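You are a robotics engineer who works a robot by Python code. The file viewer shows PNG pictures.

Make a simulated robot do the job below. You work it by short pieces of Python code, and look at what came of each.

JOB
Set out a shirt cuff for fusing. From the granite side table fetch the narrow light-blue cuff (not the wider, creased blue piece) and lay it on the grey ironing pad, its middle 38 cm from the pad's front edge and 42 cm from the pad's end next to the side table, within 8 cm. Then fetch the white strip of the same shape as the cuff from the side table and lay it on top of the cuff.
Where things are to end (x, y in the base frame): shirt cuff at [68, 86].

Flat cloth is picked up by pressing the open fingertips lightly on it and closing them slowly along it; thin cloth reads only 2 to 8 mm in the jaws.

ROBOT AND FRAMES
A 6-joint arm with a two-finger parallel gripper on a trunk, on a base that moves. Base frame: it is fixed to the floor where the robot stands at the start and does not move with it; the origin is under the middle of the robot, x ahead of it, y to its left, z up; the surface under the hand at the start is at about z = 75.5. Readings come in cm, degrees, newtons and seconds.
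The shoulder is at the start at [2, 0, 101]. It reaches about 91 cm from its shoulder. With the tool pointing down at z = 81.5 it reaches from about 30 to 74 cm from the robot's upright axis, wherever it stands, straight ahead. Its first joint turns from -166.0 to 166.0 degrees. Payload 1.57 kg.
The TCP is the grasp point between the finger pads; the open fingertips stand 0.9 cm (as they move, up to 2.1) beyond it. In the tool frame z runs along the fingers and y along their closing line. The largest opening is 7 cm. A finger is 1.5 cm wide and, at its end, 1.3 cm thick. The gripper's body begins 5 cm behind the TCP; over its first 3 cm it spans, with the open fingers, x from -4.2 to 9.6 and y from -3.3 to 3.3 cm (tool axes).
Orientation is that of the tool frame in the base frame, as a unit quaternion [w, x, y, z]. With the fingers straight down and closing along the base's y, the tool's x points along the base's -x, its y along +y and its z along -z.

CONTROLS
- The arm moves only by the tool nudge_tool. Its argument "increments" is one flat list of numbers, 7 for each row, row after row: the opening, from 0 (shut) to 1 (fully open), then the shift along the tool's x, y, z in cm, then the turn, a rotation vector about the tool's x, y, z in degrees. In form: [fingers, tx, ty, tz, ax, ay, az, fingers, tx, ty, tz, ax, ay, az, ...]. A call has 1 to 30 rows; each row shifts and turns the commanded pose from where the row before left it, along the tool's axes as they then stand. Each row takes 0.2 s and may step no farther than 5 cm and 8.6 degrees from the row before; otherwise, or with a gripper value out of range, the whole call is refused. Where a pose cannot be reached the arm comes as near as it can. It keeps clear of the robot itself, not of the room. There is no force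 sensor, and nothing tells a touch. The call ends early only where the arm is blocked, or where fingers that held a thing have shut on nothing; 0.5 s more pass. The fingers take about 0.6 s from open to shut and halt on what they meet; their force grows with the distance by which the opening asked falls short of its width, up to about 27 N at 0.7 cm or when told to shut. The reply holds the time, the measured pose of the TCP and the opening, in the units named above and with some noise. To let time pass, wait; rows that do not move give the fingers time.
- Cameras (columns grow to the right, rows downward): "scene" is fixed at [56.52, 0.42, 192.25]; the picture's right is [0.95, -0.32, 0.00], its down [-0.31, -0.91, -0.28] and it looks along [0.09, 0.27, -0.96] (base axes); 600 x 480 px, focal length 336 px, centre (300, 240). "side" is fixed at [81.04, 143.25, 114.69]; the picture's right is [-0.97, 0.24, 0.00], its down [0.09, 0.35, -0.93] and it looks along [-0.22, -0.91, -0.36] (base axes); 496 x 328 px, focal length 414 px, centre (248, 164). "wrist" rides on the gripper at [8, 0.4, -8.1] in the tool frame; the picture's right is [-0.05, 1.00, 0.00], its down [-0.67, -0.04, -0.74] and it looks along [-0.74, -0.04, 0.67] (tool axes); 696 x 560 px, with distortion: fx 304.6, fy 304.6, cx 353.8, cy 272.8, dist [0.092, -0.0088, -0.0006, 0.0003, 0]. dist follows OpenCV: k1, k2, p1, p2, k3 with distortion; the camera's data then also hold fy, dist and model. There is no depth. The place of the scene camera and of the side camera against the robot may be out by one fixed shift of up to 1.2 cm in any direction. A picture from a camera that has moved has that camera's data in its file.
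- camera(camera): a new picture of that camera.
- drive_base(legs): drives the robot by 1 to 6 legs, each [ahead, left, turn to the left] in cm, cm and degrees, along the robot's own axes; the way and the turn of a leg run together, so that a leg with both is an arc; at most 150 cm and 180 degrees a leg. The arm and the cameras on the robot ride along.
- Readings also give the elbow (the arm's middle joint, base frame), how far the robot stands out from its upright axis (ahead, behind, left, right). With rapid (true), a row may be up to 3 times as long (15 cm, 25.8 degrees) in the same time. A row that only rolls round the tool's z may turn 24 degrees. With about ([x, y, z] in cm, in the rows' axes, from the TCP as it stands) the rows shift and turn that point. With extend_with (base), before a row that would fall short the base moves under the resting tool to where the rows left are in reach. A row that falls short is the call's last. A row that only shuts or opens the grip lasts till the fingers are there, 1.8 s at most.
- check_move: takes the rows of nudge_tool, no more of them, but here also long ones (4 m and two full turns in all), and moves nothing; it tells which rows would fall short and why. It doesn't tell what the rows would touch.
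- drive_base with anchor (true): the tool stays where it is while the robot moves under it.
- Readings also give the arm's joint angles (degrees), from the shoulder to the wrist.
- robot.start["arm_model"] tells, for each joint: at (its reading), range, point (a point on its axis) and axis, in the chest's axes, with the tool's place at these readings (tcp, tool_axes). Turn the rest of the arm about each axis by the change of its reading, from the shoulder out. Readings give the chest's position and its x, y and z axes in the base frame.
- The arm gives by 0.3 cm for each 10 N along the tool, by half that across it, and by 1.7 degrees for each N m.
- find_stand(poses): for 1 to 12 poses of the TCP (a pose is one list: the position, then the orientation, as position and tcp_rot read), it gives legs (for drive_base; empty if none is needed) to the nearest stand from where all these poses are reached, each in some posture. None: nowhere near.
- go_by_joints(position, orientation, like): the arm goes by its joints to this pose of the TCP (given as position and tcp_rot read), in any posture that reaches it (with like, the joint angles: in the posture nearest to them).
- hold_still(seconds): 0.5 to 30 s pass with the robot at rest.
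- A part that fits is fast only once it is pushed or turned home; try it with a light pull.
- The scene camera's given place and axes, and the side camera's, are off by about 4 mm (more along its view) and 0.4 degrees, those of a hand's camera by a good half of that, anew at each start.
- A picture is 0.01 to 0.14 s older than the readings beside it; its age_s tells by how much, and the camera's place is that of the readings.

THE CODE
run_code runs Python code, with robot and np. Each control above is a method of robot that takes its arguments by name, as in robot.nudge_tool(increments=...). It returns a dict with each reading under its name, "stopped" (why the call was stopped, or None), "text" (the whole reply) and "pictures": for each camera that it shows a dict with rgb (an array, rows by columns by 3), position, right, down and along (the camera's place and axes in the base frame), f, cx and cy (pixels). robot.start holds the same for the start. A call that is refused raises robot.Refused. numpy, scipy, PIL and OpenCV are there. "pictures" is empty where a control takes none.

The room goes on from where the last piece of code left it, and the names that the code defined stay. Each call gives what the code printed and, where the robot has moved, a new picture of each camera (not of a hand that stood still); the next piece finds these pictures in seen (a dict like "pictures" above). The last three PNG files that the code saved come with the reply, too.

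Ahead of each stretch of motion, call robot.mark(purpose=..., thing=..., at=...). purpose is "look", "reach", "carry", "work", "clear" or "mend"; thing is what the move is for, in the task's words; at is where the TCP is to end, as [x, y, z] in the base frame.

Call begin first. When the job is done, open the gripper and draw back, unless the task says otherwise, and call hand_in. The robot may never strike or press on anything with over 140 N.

Request:
begin()

```text
The code runs in /workdir/runs/start0.
time_s: 0.0
position: [39.61, -7.19, 104.06]
tcp_rot: [0.0, 0.0, 1.0, -0.001]
finger_gap: 6.96
joint angles: [10.8, 1.7, 0.0, 116.8, 0.0, 61.5, -10.8]
elbow: [6.68, -0.84, 137.34]
robot x, y, heading: [0.1, 0.22, 0.1]
stands out: [44.5, 32.5, 28.5, 28.5]
chest position: [0.12, -0.04, 100.8]
chest axes: [[1.0, 0.0, -0.0008], [0.0, 1.0, -0.0005], [0.0008, 0.0005, 1.0]]
at 0 s; pictures: scene, wrist, side
```

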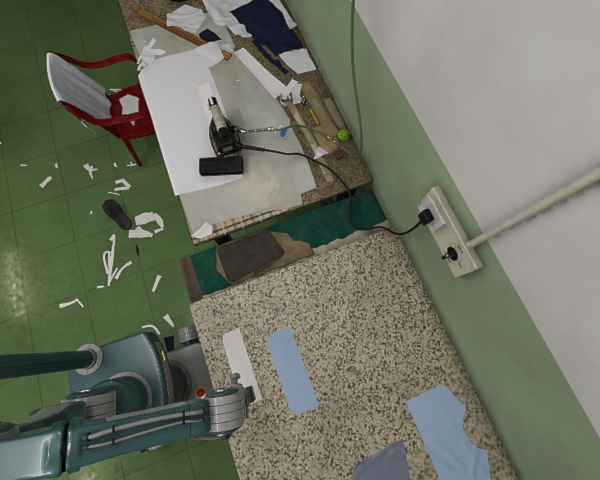

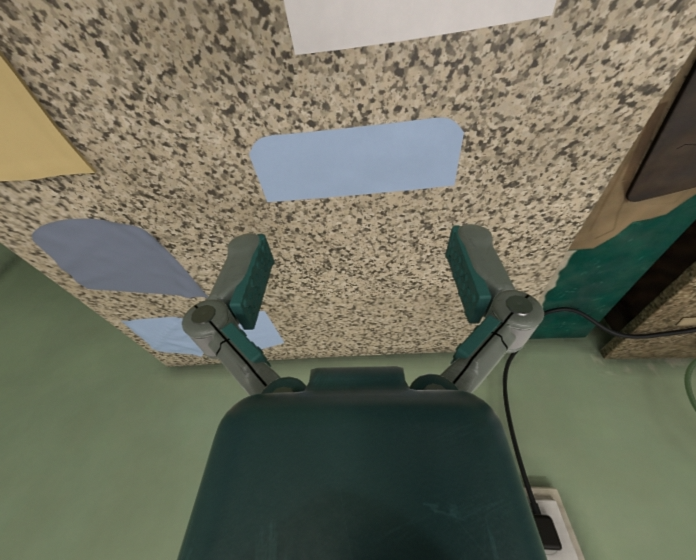

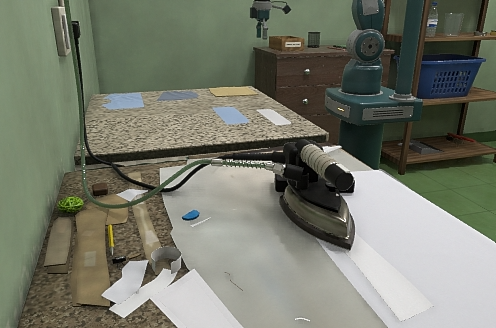

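```python
import numpy as np, cv2
from PIL import Image
S=robot.start
print(S.keys())
print(S['text'])
print(S['arm_model'])
for k,p in S['pictures'].items():
    print(k,{a:b for a,b in p.items() if a!='rgb'})
    im=Image.fromarray(p['rgb']); 
    if k=='scene':
        im.resize((1800,1440),Image.LANCZOS).save('scene0.png')
    if k=='side':
        im.resize((496*3,328*3),Image.LANCZOS).save('side0.png')
    if k=='wrist':
        im.resize((696*2,560*2),Image.LANCZOS).save('wrist0.png')
```

```text
dict_keys(['stopped', 'text', 'time_s', 'position', 'tcp_rot', 'finger_gap', 'joint angles', 'elbow', 'robot x, y, heading', 'stands out', 'chest position', 'chest axes', 'pictures', 'arm_model'])
time_s: 0.0
position: [39.61, -7.19, 104.06]
tcp_rot: [0.0, 0.0, 1.0, -0.001]
finger_gap: 6.96
joint angles: [10.8, 1.7, 0.0, 116.8, 0.0, 61.5, -10.8]
elbow: [6.68, -0.84, 137.34]
robot x, y, heading: [0.1, 0.22, 0.1]
stands out: [44.5, 32.5, 28.5, 28.5]
chest position: [0.12, -0.04, 100.8]
chest axes: [[1.0, 0.0, -0.0008], [0.0, 1.0, -0.0005], [0.0008, 0.0005, 1.0]]
{'at': [10.83, 1.7, 0.0, 116.78, -0.03, 61.51, -10.77], 'range': [[-164.0, 164.0], [-84.0, 118.0], [0.0, 0.0], [2.0, 147.0], [-164.0, 164.0], [-115.0, 115.0], [-172.0, 172.0]], 'point': [[1.93, -0.04, -16.64], [1.91, -0.05, 0.11], [2.22, -0.12, 10.97], [6.67, -0.98, 36.2], [18.34, -3.21, 34.09], [39.36, -7.23, 22.5], [39.36, -7.23, 15.5]], 'axis': [[0.0008, 0.0005, -1.0], [0.1878, 0.9822, 0.0007], [0.0, 0.0, 0.0], [0.1878, 0.9822, 0.0007], [0.8637, -0.1649, -0.4763], [0.1876, 0.9822, 0.0003], [0.0009, 0.0001, -1.0]], 'slides': [False, False, False, False, False, False, False], 'tcp': [39.38, -7.22, 3.39], 'tool_axes': [[-1.0, 0.0007, -0.0009], [0.0007, 1.0, 0.0001], [0.0009, 0.0001, -1.0]]}
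scene {'position': array([ 56.52,   0.42, 192.25]), 'right': array([ 0.9462, -0.3234,  0.    ]), 'down': array([-0.3105, -0.9083, -0.2804]), 'along': array([ 0.0907,  0.2654, -0.9599]), 'f': 335.5, 'cx': 300.0, 'cy': 240.0, 'age_s': 0.091}
wrist {'position': array([ 31.57,  -6.66, 112.29]), 'right': array([ 5.440e-02,  9.985e-01, -2.000e-04]), 'down': array([ 0.6662, -0.0362,  0.7448]), 'along': array([ 0.7437, -0.0406, -0.6672]), 'f': 304.6, 'cx': 353.8, 'cy': 272.8, 'fy': 304.6, 'dist': array([ 0.092 , -0.0088, -0.0006,  0.0003,  0.    ]), 'model': 'radial', 'age_s': 0.026}
side {'position': array([ 81.04, 143.25, 114.69]), 'right': array([-0.9715,  0.2371,  0.    ]), 'down': array([ 0.0856,  0.3508, -0.9325]), 'along': array([-0.2211, -0.9059, -0.3611]), 'f': 413.6, 'cx': 248.0, 'cy': 164.0, 'age_s': 0.06}
at 0 s; pictures: scene0.png, wrist0.png, side0.png
```

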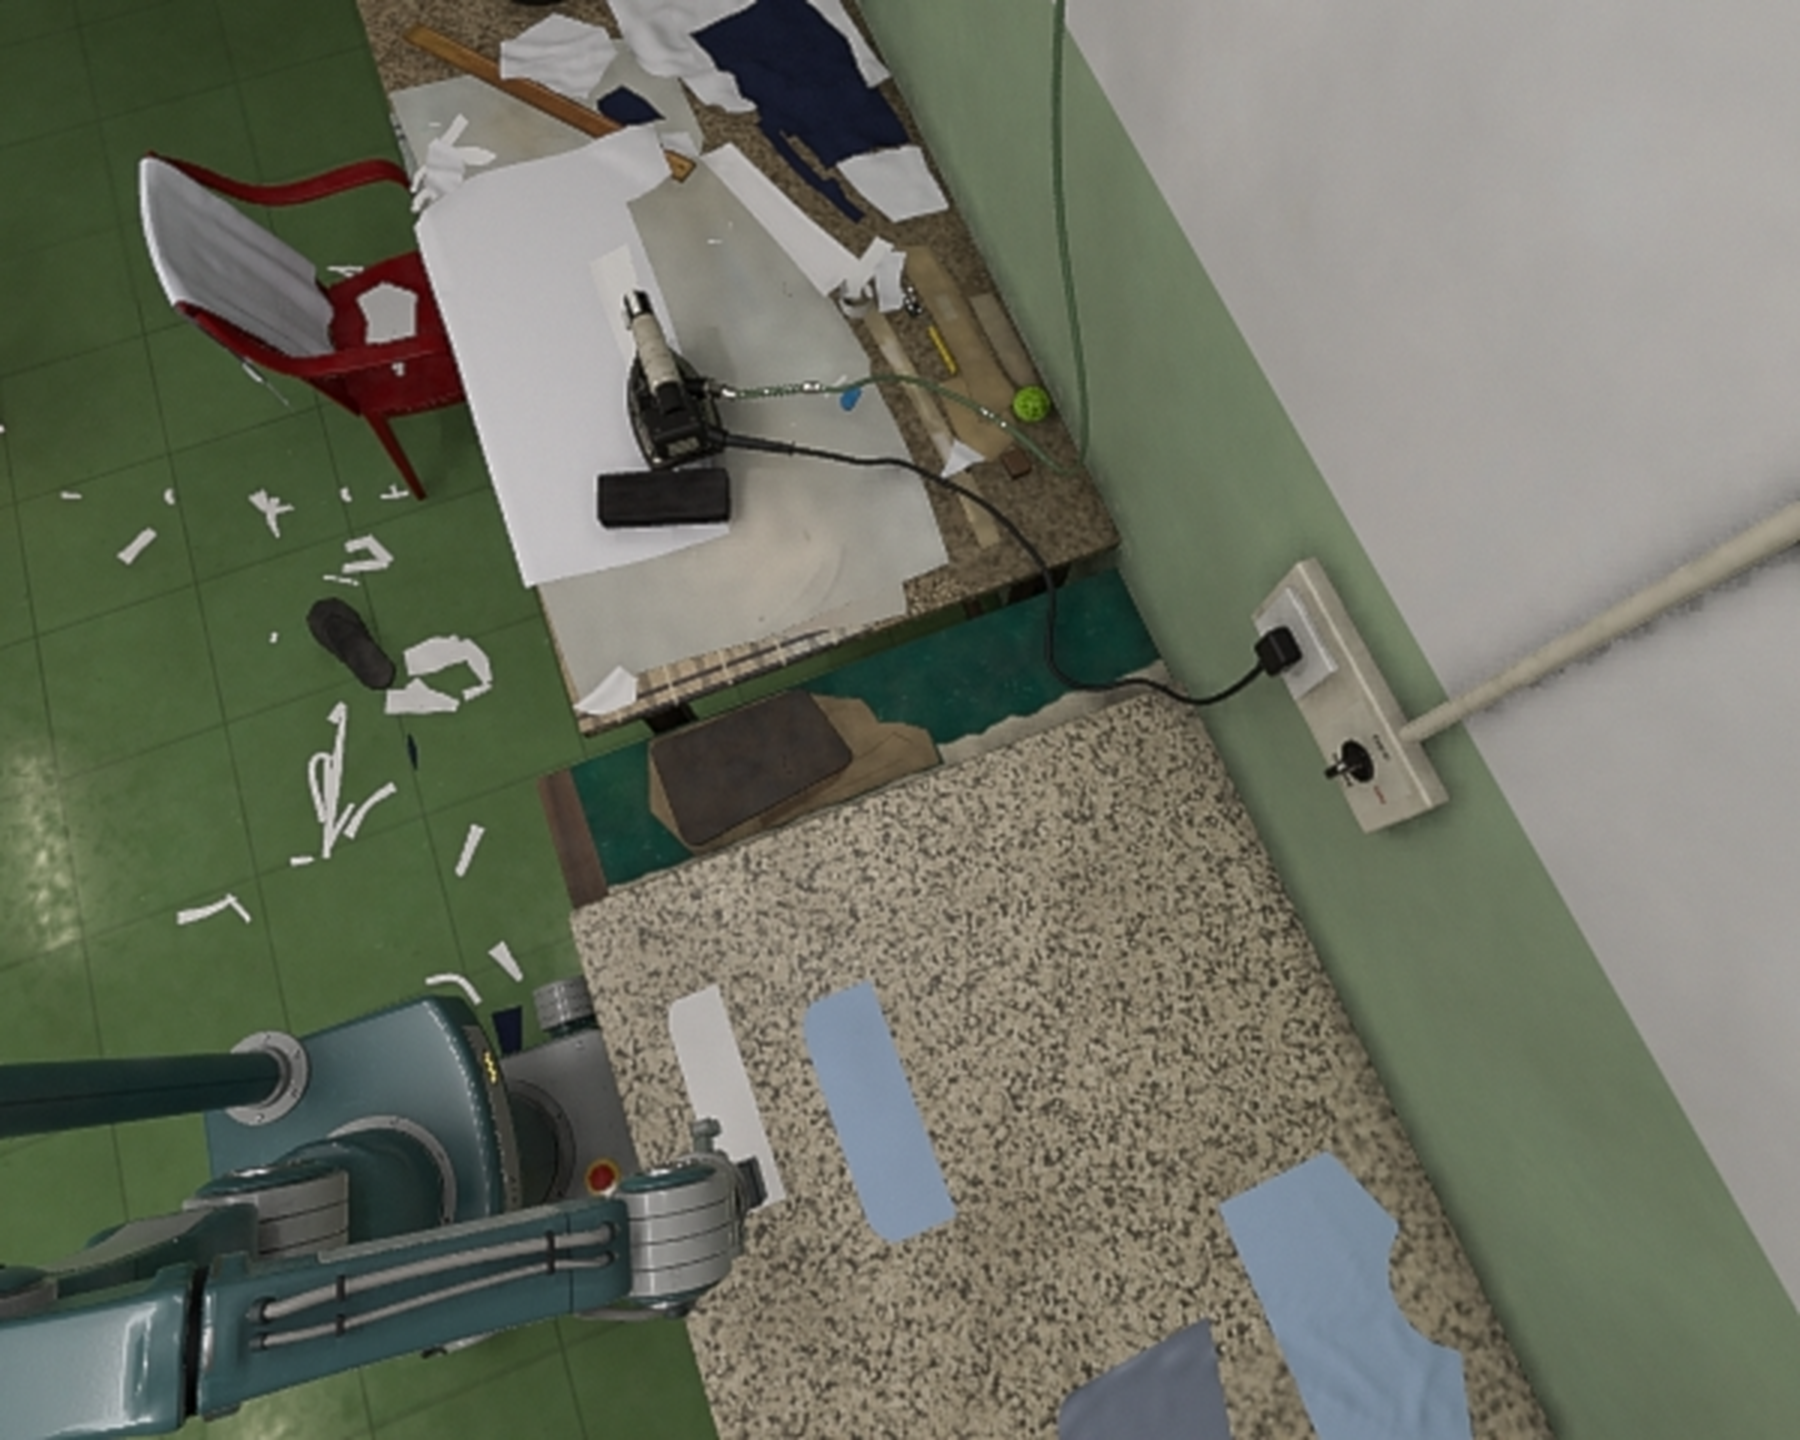

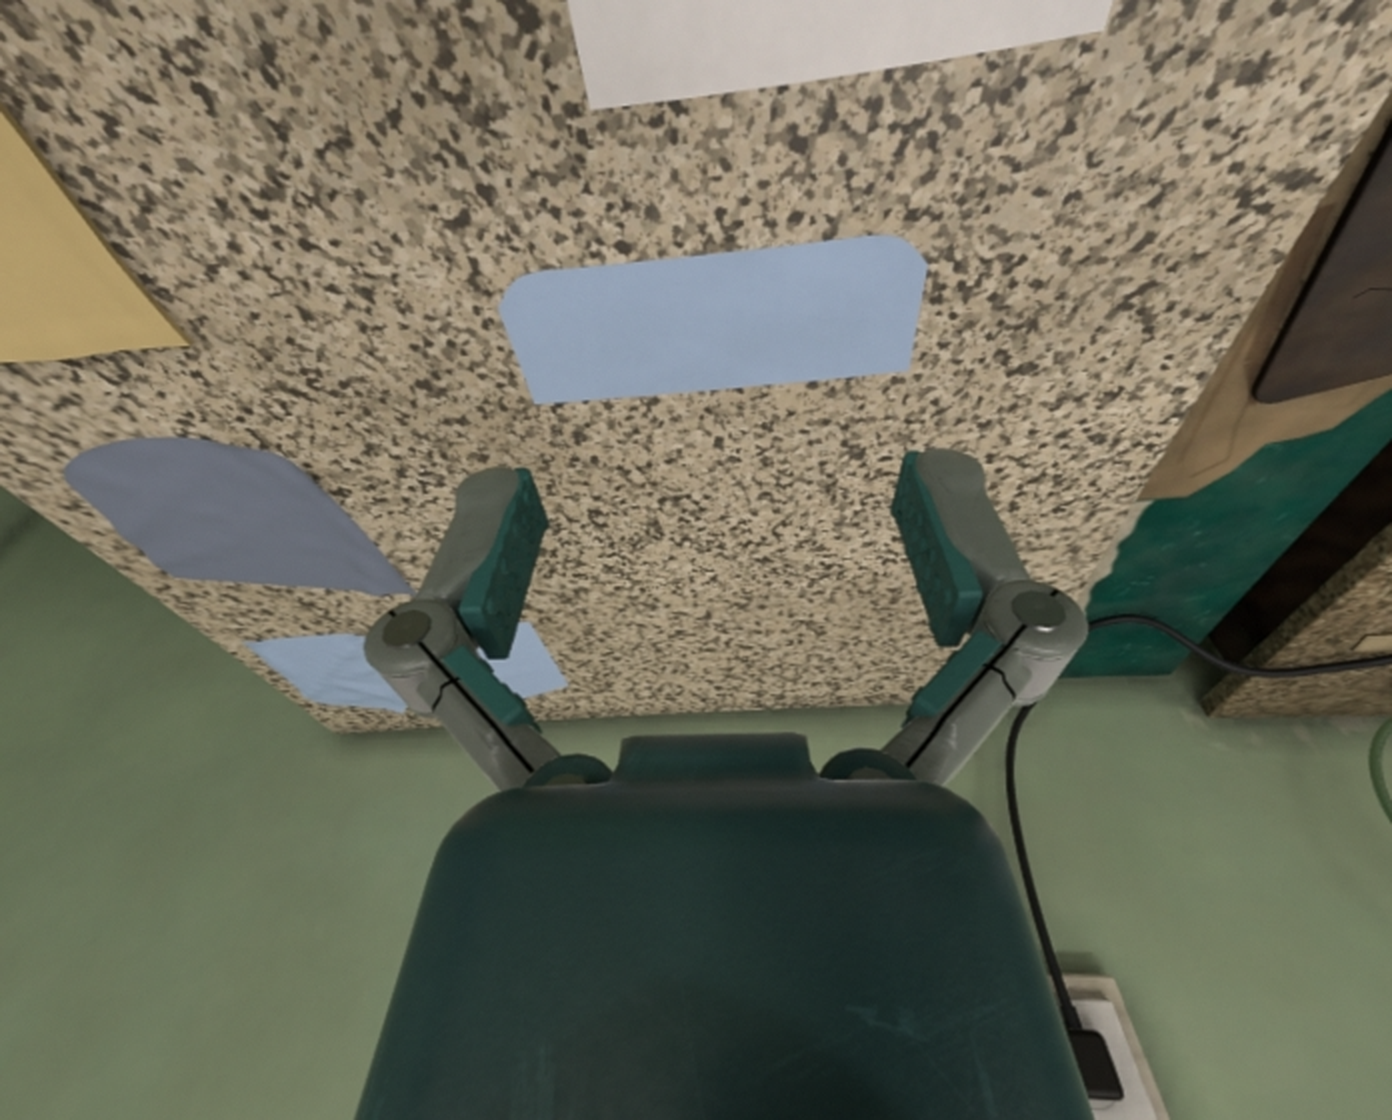

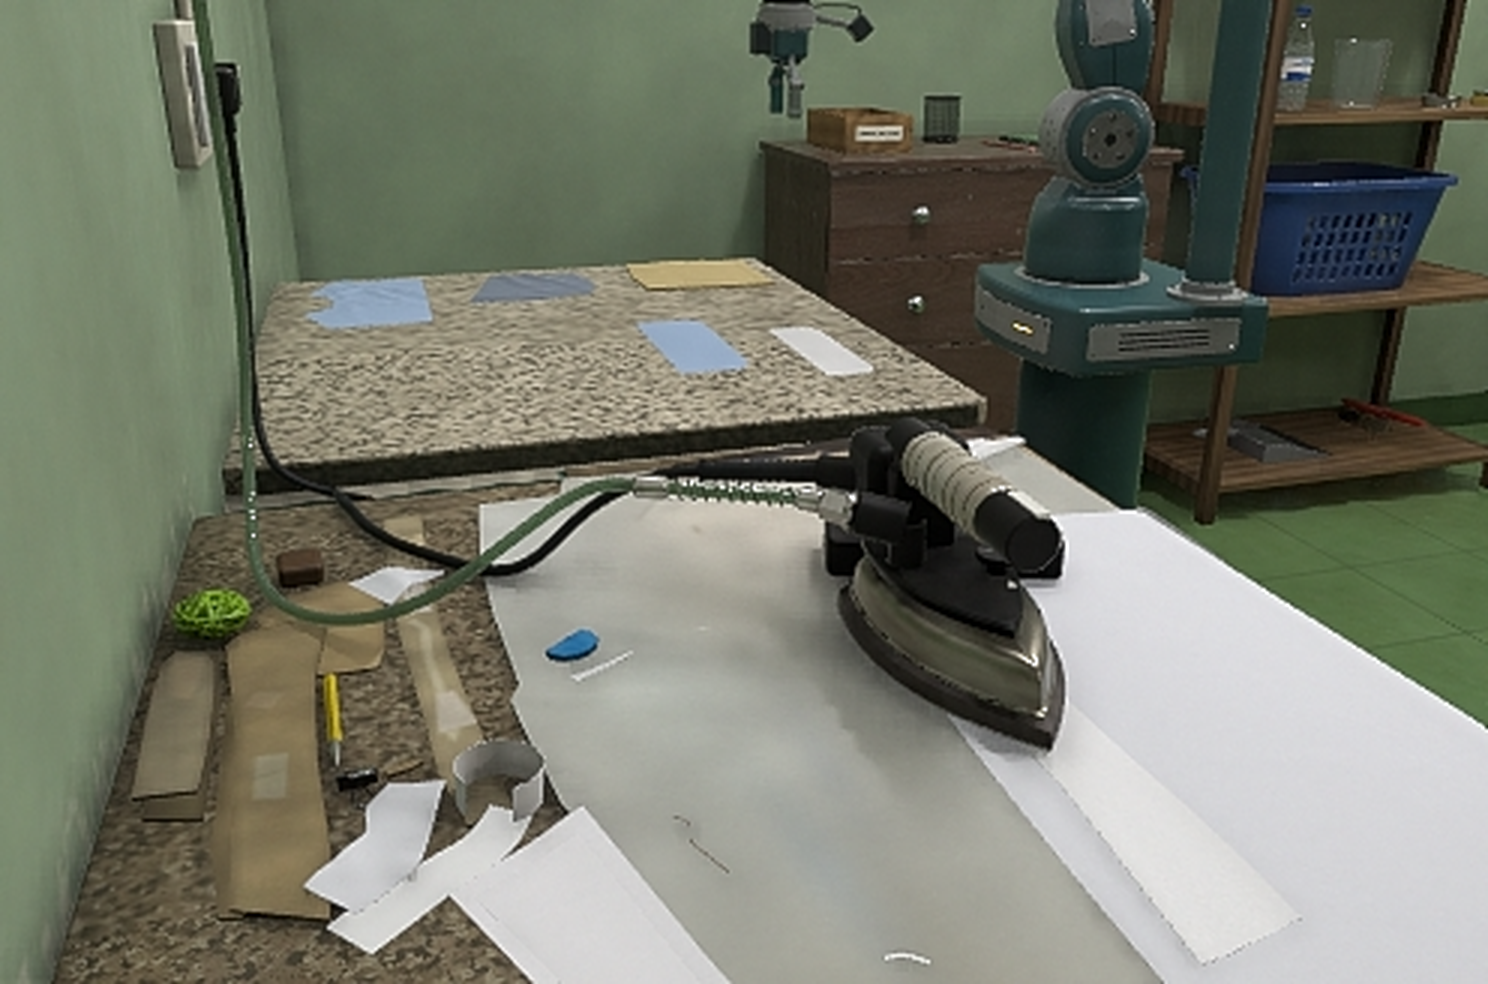

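```python
P0=S['pictures']
def ray(p,u,v):
    if 'dist' in p:
        K=np.array([[p['f'],0,p['cx']],[0,p['fy'],p['cy']],[0,0,1]])
        x,y=cv2.undistortPoints(np.array([[[u,v]]],float),K,np.array(p['dist']))[0,0]
    else:
        x,y=(u-p['cx'])/p['f'],(v-p['cy'])/p['f']
    d=np.array(p['right'])*x+np.array(p['down'])*y+np.array(p['along'])
    return np.array(p['position'],float),d/np.linalg.norm(d)
def onz(p,u,v,z):
    o,d=ray(p,u,v); return o+d*(z-o[2])/d[2]
def proj(p,X):
    X=np.atleast_2d(np.array(X,float))-p['position']
    x=X@p['right'];y=X@p['down'];z=X@p['along']
    x=x/z;y=y/z
    if 'dist' in p:
        k1,k2,p1,p2,k3=p['dist'];r2=x*x+y*y
        m=1+k1*r2+k2*r2*r2+k3*r2**3
        x,y=x*m+2*p1*x*y+p2*(r2+2*x*x),y*m+p1*(r2+2*y*y)+2*p2*x*y
        x[r2>4]=1e3
    x[z<=0]=1e3
    return np.stack([x*p['f']+p['cx'],y*p.get('fy',p['f'])+p['cy']],1)
def tri(*obs):
    A=np.zeros((3,3));b=np.zeros(3);R=[]
    for p,u,v in obs:
        o,d=ray(p,u,v);M=np.eye(3)-np.outer(d,d);A+=M;b+=M@o;R.append((o,M))
    X=np.linalg.solve(A,b)
    return X.round(2),[round(float(np.linalg.norm(M@(X-o))),2) for o,M in R]
def ortho(p,x0,x1,y0,y1,z,s=10,grid=10):
    # picture: right = +x, up = +y
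    xs=np.arange(x0,x1,1/s);ys=np.arange(y1,y0,-1/s)
    X,Y=np.meshgrid(xs,ys)
    uv=proj(p,np.stack([X.ravel(),Y.ravel(),np.full(X.size,z)],1)).astype(np.float32)
    im=cv2.remap(np.ascontiguousarray(p['rgb']),uv[:,0].reshape(X.shape),uv[:,1].reshape(X.shape),cv2.INTER_CUBIC)
    if grid:
        for x in range(int(np.ceil(x0/grid))*grid,int(x1),grid):
            c=int((x-x0)*s);cv2.line(im,(c,0),(c,im.shape[0]),(255,255,0),1);cv2.putText(im,str(x),(c+2,14),0,0.5,(255,0,0),1)
        for y in range(int(np.ceil(y0/grid))*grid,int(y1),grid):
            c=int((y1-y)*s);cv2.line(im,(0,c),(im.shape[1],c),(255,255,0),1);cv2.putText(im,str(y),(2,c-2),0,0.5,(255,0,0),1)
    return im
sc,sd,wr=P0['scene'],P0['side'],P0['wrist']
f3=lambda u,v:((u+.5)/3-.5,(v+.5)/3-.5)
f2=lambda u,v:((u+.5)/2-.5,(v+.5)/2-.5)
print('cuff corner far -y',tri((sc,*f3(957,1218)),(sd,*f3(637,323)),(wr,*f2(535,404))))
print('cuff corner far +y',tri((sc,*f3(873,981)),(sd,*f3(680,375)),(wr,*f2(910,371))))
print('strip corner far -y',tri((sc,*f3(787,1199)),(sd,*f3(768,329)),(wr,*f2(590,109))))
print('strip corner far +y',tri((sc,*f3(717,985)),(sd,*f3(826,376)),(wr,*f2(1105,30))))
print('blue chalk',tri((sc,*f3(850,399)),(sd,*f3(572,645))))
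print('green ball',tri((sc,*f3(1031,404)),(sd,*f3(212,612))))
print('pad corner',tri((sc,*f3(947,563)),(sd,*f3(479,506))))
print('white corner',tri((sc,*f3(525,586)),(sd,*f3(1140,511))))
print('strip under iron',tri((sc,*f3(590,262)),(sd,*f3(1301,918))),tri((sc,*f3(627,245)),(sd,*f3(1207,964))))
print('hose fitting',tri((sc,*f3(812,386)),(sd,*f3(655,487))))
print('iron handle end',tri((sc,*f3(635,298)),(sd,*f3(1033,535))))
Image.fromarray(ortho(sc,10,120,-40,150,75.5,8)).save('o_sc.png')
Image.fromarray(ortho(sd,10,120,-40,150,75.5,8)).save('o_sd.png')
```

```text
cuff corner far -y (array([ 56.03, -20.53,  75.76]), [0.68, 0.29, 0.59])
cuff corner far +y (array([55.11,  5.29, 75.51]), [0.53, 0.31, 0.52])
strip corner far -y (array([ 39.64, -13.12,  75.66]), [0.65, 0.22, 0.55])
strip corner far +y (array([38.67, 10.33, 75.62]), [0.65, 0.35, 0.44])
blue chalk (array([75.21, 75.19, 78.56]), [0.12, 0.12])
green ball (array([96.99, 66.58, 79.18]), [0.15, 0.15])
pad corner (array([79.58, 49.42, 78.12]), [0.29, 0.29])
white corner (array([29.4 , 63.05, 78.34]), [0.21, 0.21])
strip under iron (array([ 48.07, 107.17,  78.54]), [0.28, 0.28]) (array([ 53.46, 108.46,  78.34]), [0.34, 0.34])
hose fitting (array([69.68, 72.57, 87.45]), [0.19, 0.19])
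iron handle end (array([52.89, 89.77, 89.64]), [0.12, 0.12])
at 0 s; pictures: o_sc.png, o_sd.png
```

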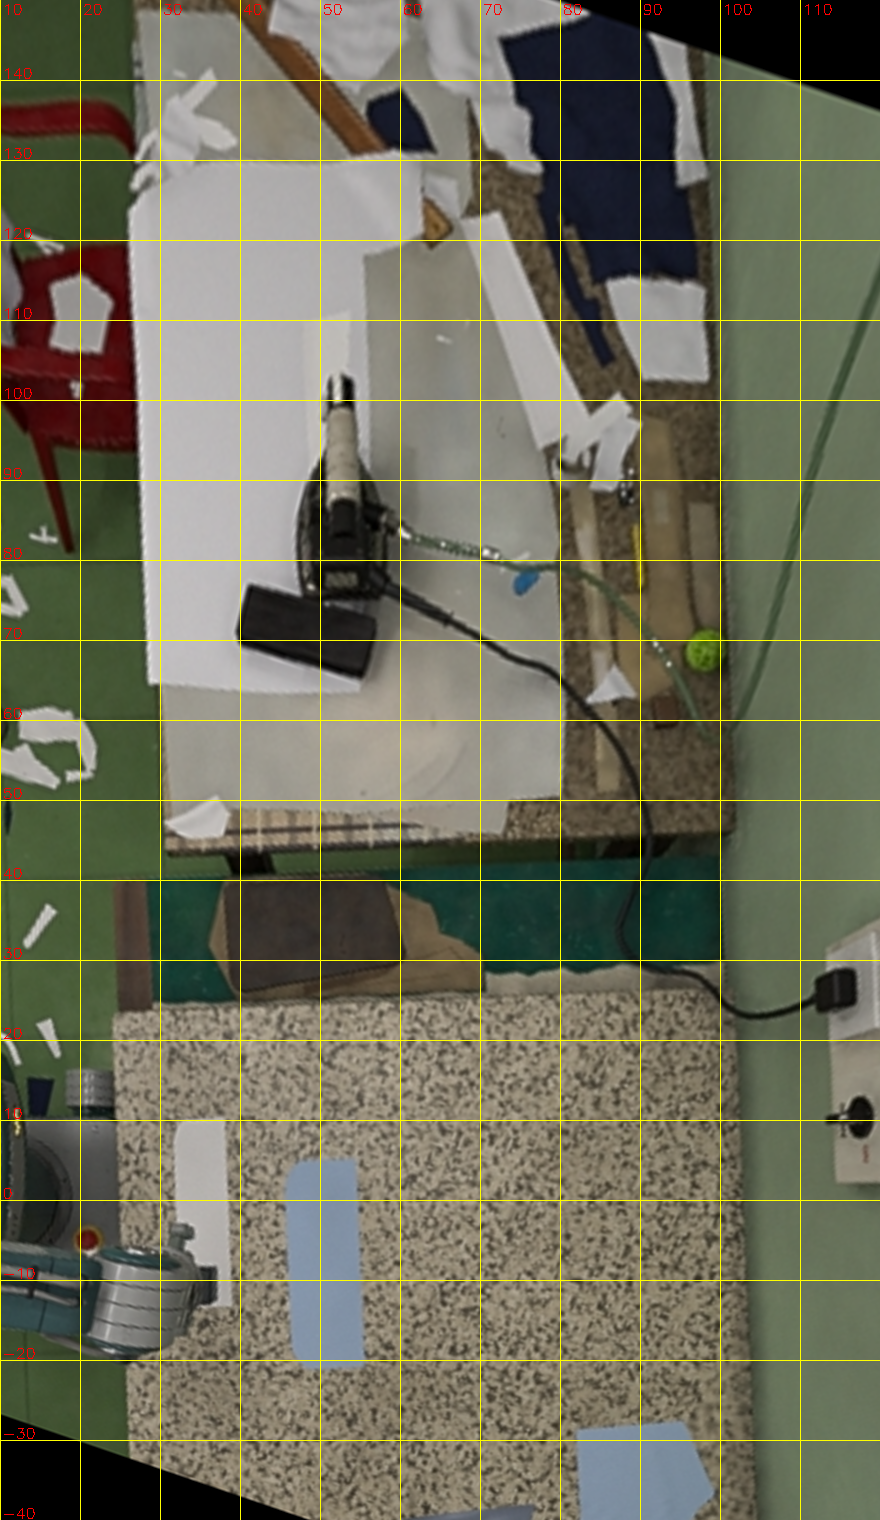

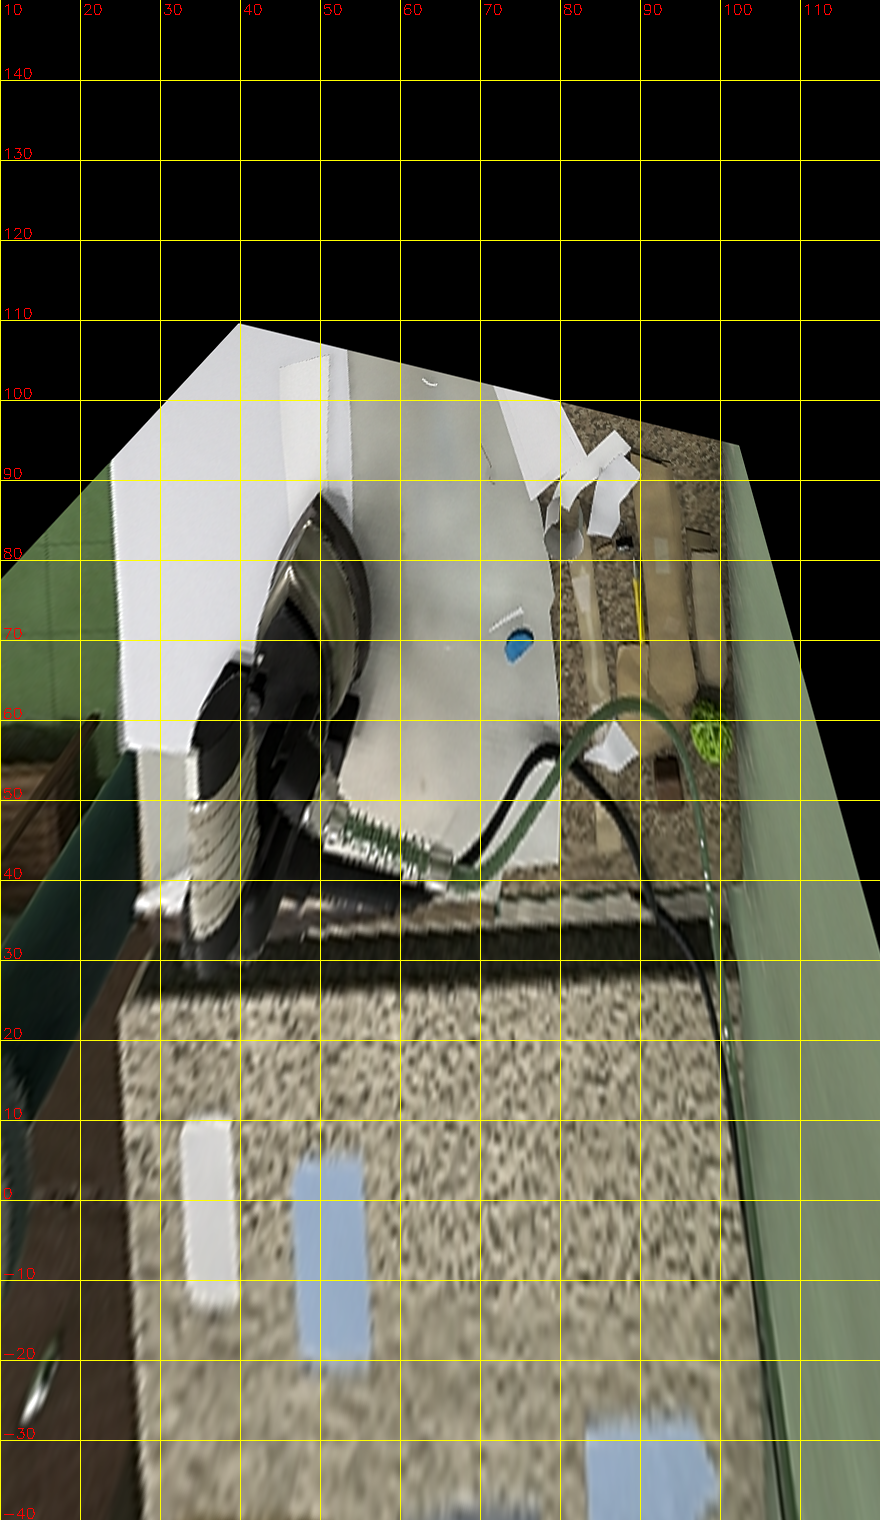

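```python
a=ortho(sc,25,100,40,130,78.3,10);b=ortho(sd,25,100,40,130,78.3,10)
Image.fromarray(np.hstack([a,b])).save('o_pad.png')
a=ortho(sc,20,70,-30,25,75.5,14,5);b=ortho(wr,20,70,-30,25,75.5,14,5)
Image.fromarray(np.hstack([a,b])).save('o_tab.png')
Image.fromarray(ortho(sc,-90,60,-60,200,0,5,10)).save('o_floor.png')
q=[0,0,1,0]
for poses in ([[68,86,80]+q],[[68,86,80]+q,[68,86,105]+q],[[68,86,80]+q,[51,-8,76.5]+q],[[68,86,80]+q,[36,-1,76.5]+q]):
    try: print(robot.find_stand(poses=poses)['text'])
    except Exception as e: print(e)
```

```text
legs: [[7.5, 82.5, 0.0], [0.0, 0.0, -15.0]]
legs: [[7.5, 82.5, 0.0], [0.0, 0.0, -15.0]]
legs: None
legs: [[7.5, 52.5, 0.0], [0.0, 0.0, 60.0]]
at 0 s; pictures: scene, wrist, side, o_pad.png, o_tab.png, o_floor.png
```

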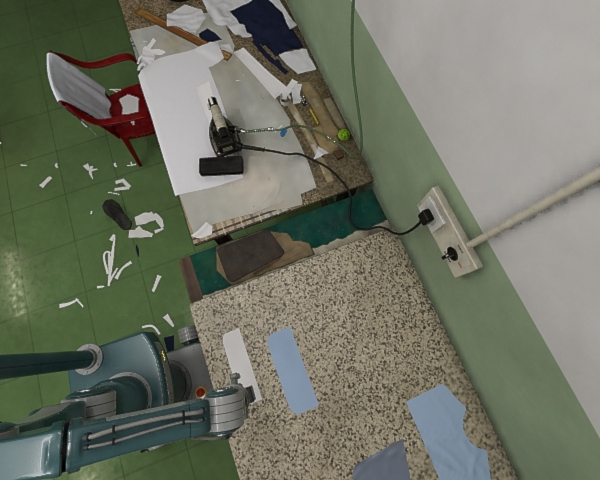

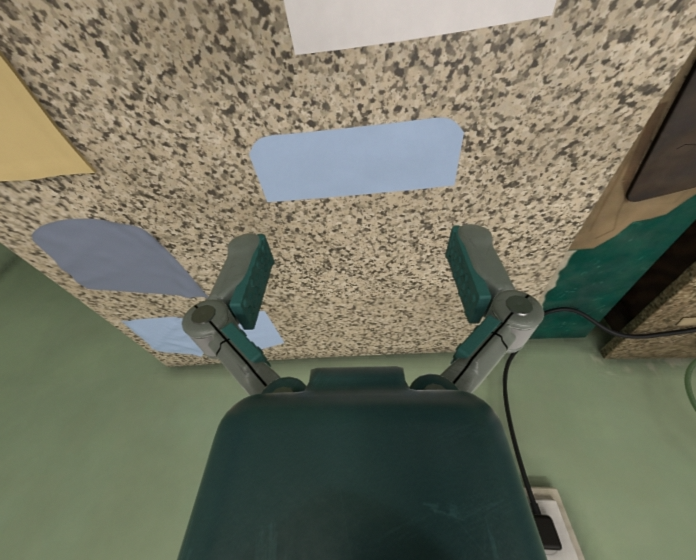

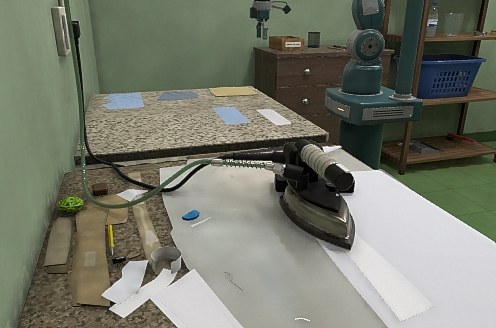

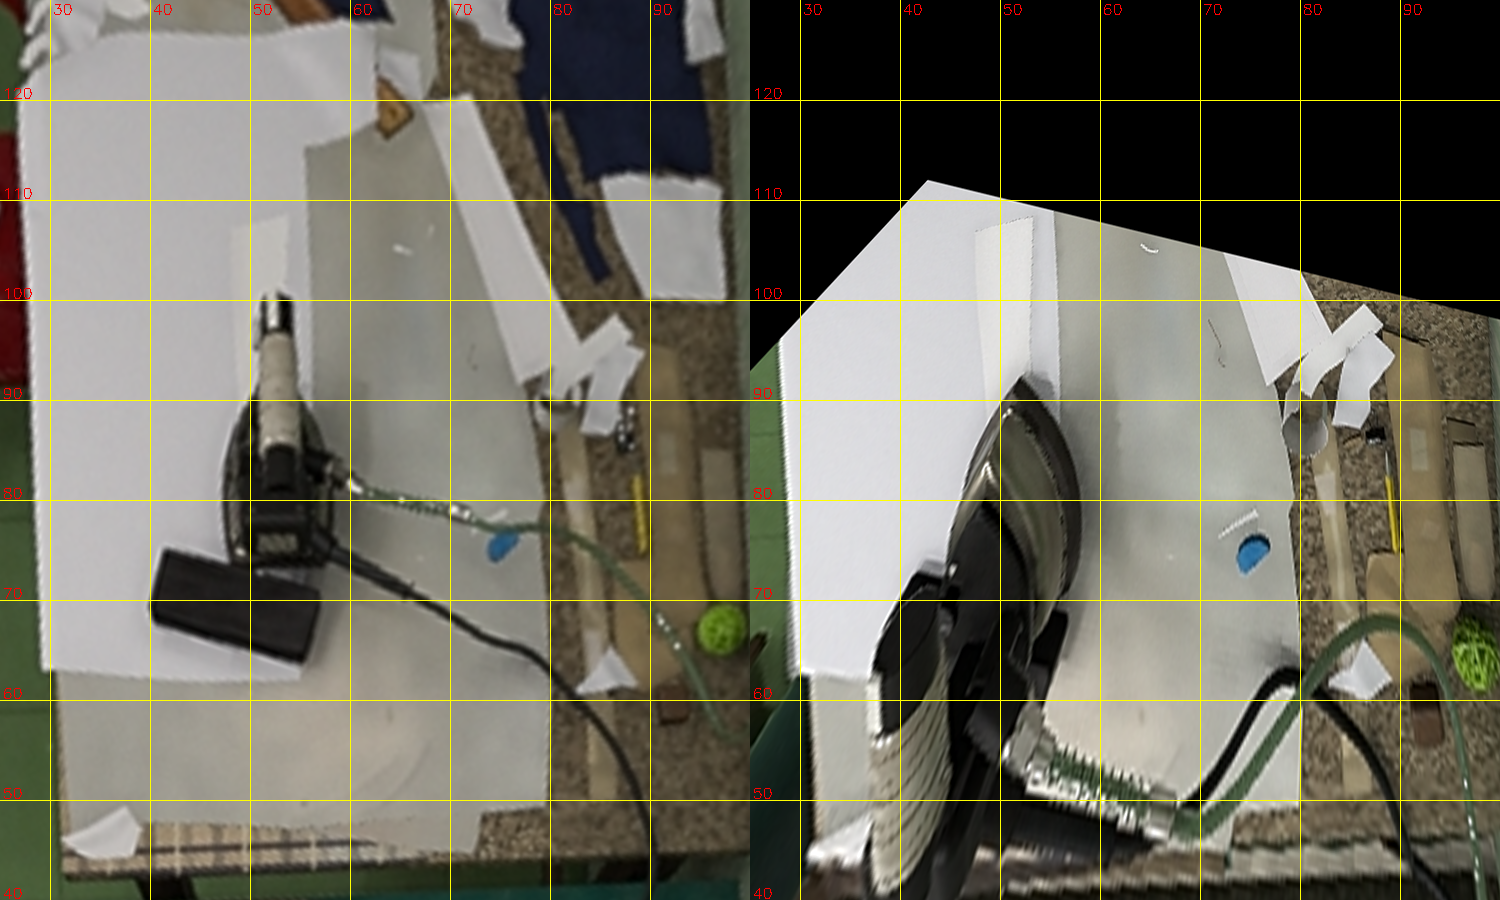

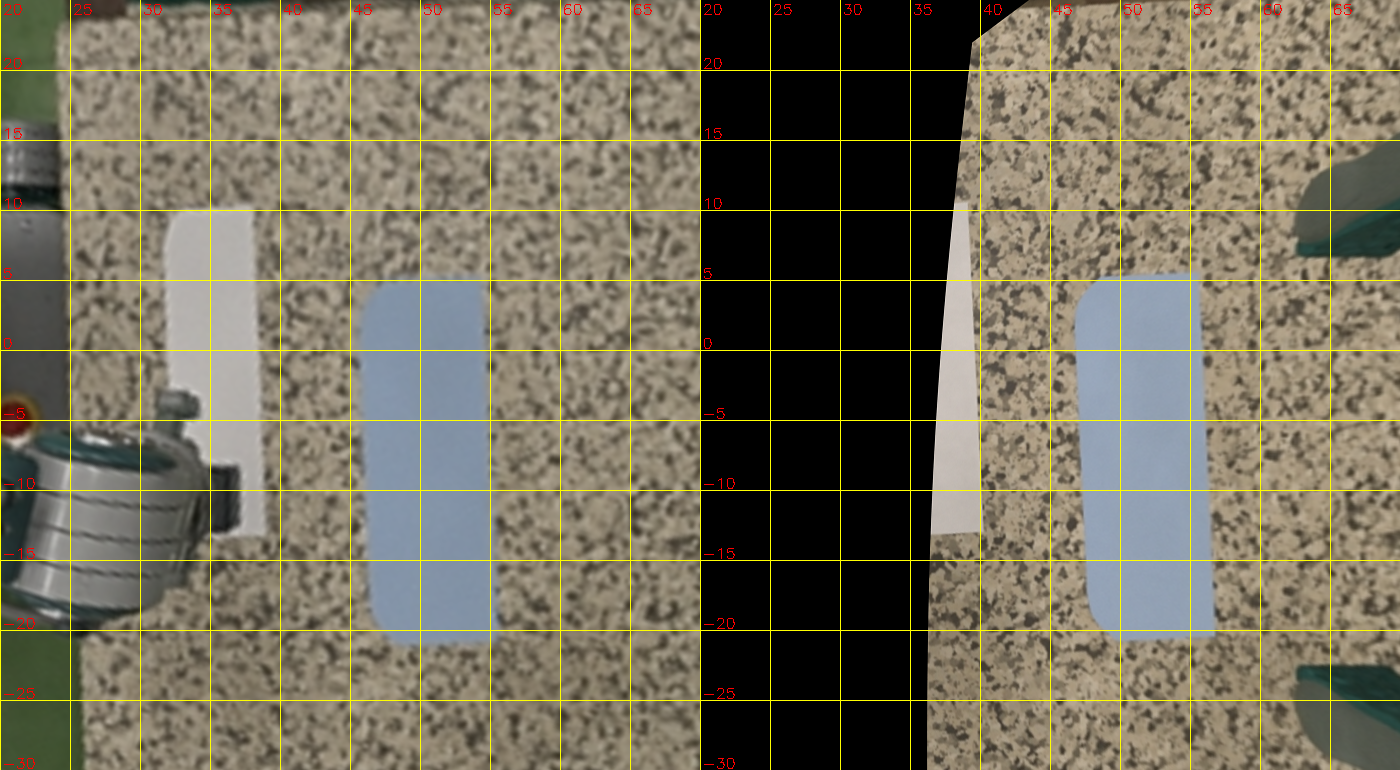

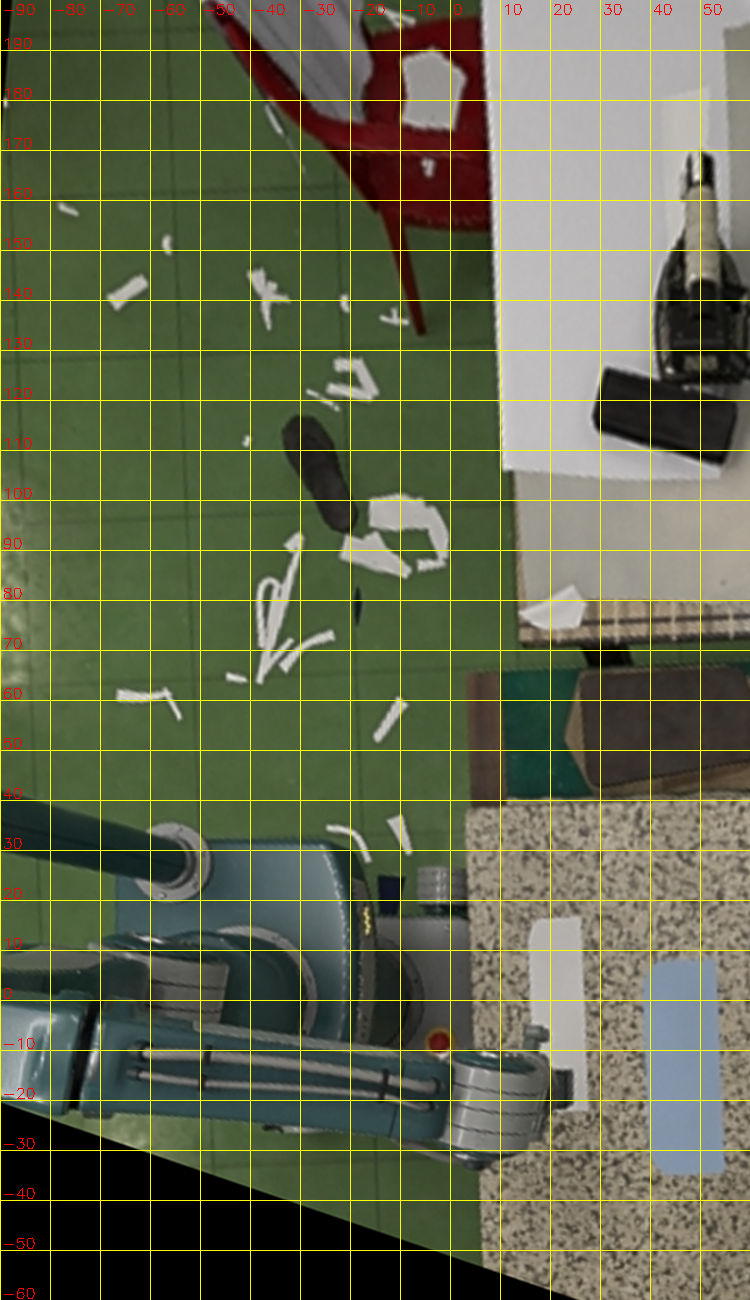

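```python
for P in ([[68,97,79.3]],[[68,97,79.3],[68,76,100]],[[68,97,79.3],[68,76,100],[36,5,76.4]],[[55,60,85]],[[55,70,85]],[[55,80,85]],[[55,90,85]],[[55,100,85]],[[55,110,85]],[[68,40,85]],[[68,50,85]],[[68,60,85]],[[68,70,85]],[[78,0,85]],[[78,20,85]],[[78,35,85]],[[78,50,85]],[[78,65,85]]):
    try: print(P,robot.find_stand(poses=[p+q for p in P])['text'])
    except Exception as e: print(e)
Image.fromarray(sd['rgb'][90:200,290:440]).resize((1200,880),Image.LANCZOS).save('z1.png')
Image.fromarray(sc['rgb'][220:440,110:290]).resize((1080,1320),Image.LANCZOS).save('z2.png')
print('tray corner',tri((sc,*f3(852,760)),(wr,*f2(1258,399))))
```

```text
[[68, 97, 79.3]] legs: [[7.5, 97.5, 0.0]]
[[68, 97, 79.3], [68, 76, 100]] legs: [[7.5, 82.5, 0.0], [0.0, 0.0, -15.0]]
[[68, 97, 79.3], [68, 76, 100], [36, 5, 76.4]] legs: None
[[55, 60, 85]] legs: [[0.0, 37.5, 0.0]]
[[55, 70, 85]] legs: [[0.0, 45.0, 0.0]]
[[55, 80, 85]] legs: [[7.5, 45.0, 0.0], [0.0, 0.0, -15.0]]
[[55, 90, 85]] legs: [[0.0, 67.5, 0.0]]
[[55, 100, 85]] legs: [[7.5, 75.0, 0.0], [0.0, 0.0, -15.0]]
[[55, 110, 85]] legs: [[7.5, 75.0, 0.0], [0.0, 0.0, -15.0]]
[[68, 40, 85]] legs: [[7.5, 45.0, 0.0], [0.0, 0.0, -15.0]]
[[68, 50, 85]] legs: [[7.5, 45.0, 0.0], [0.0, 0.0, -15.0]]
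[[68, 60, 85]] legs: [[7.5, 45.0, 0.0], [0.0, 0.0, -15.0]]
[[68, 70, 85]] legs: [[7.5, 75.0, 0.0], [0.0, 0.0, -15.0]]
[[78, 0, 85]] legs: None
[[78, 20, 85]] legs: None
[[78, 35, 85]] legs: None
[[78, 50, 85]] legs: None
[[78, 65, 85]] legs: [[15.0, 82.5, 0.0], [0.0, 0.0, 90.0]]
tray corner (array([60.52, 30.24, 74.4 ]), [0.06, 0.06])
at 0 s; pictures: scene, wrist, side, z1.png, z2.png
```

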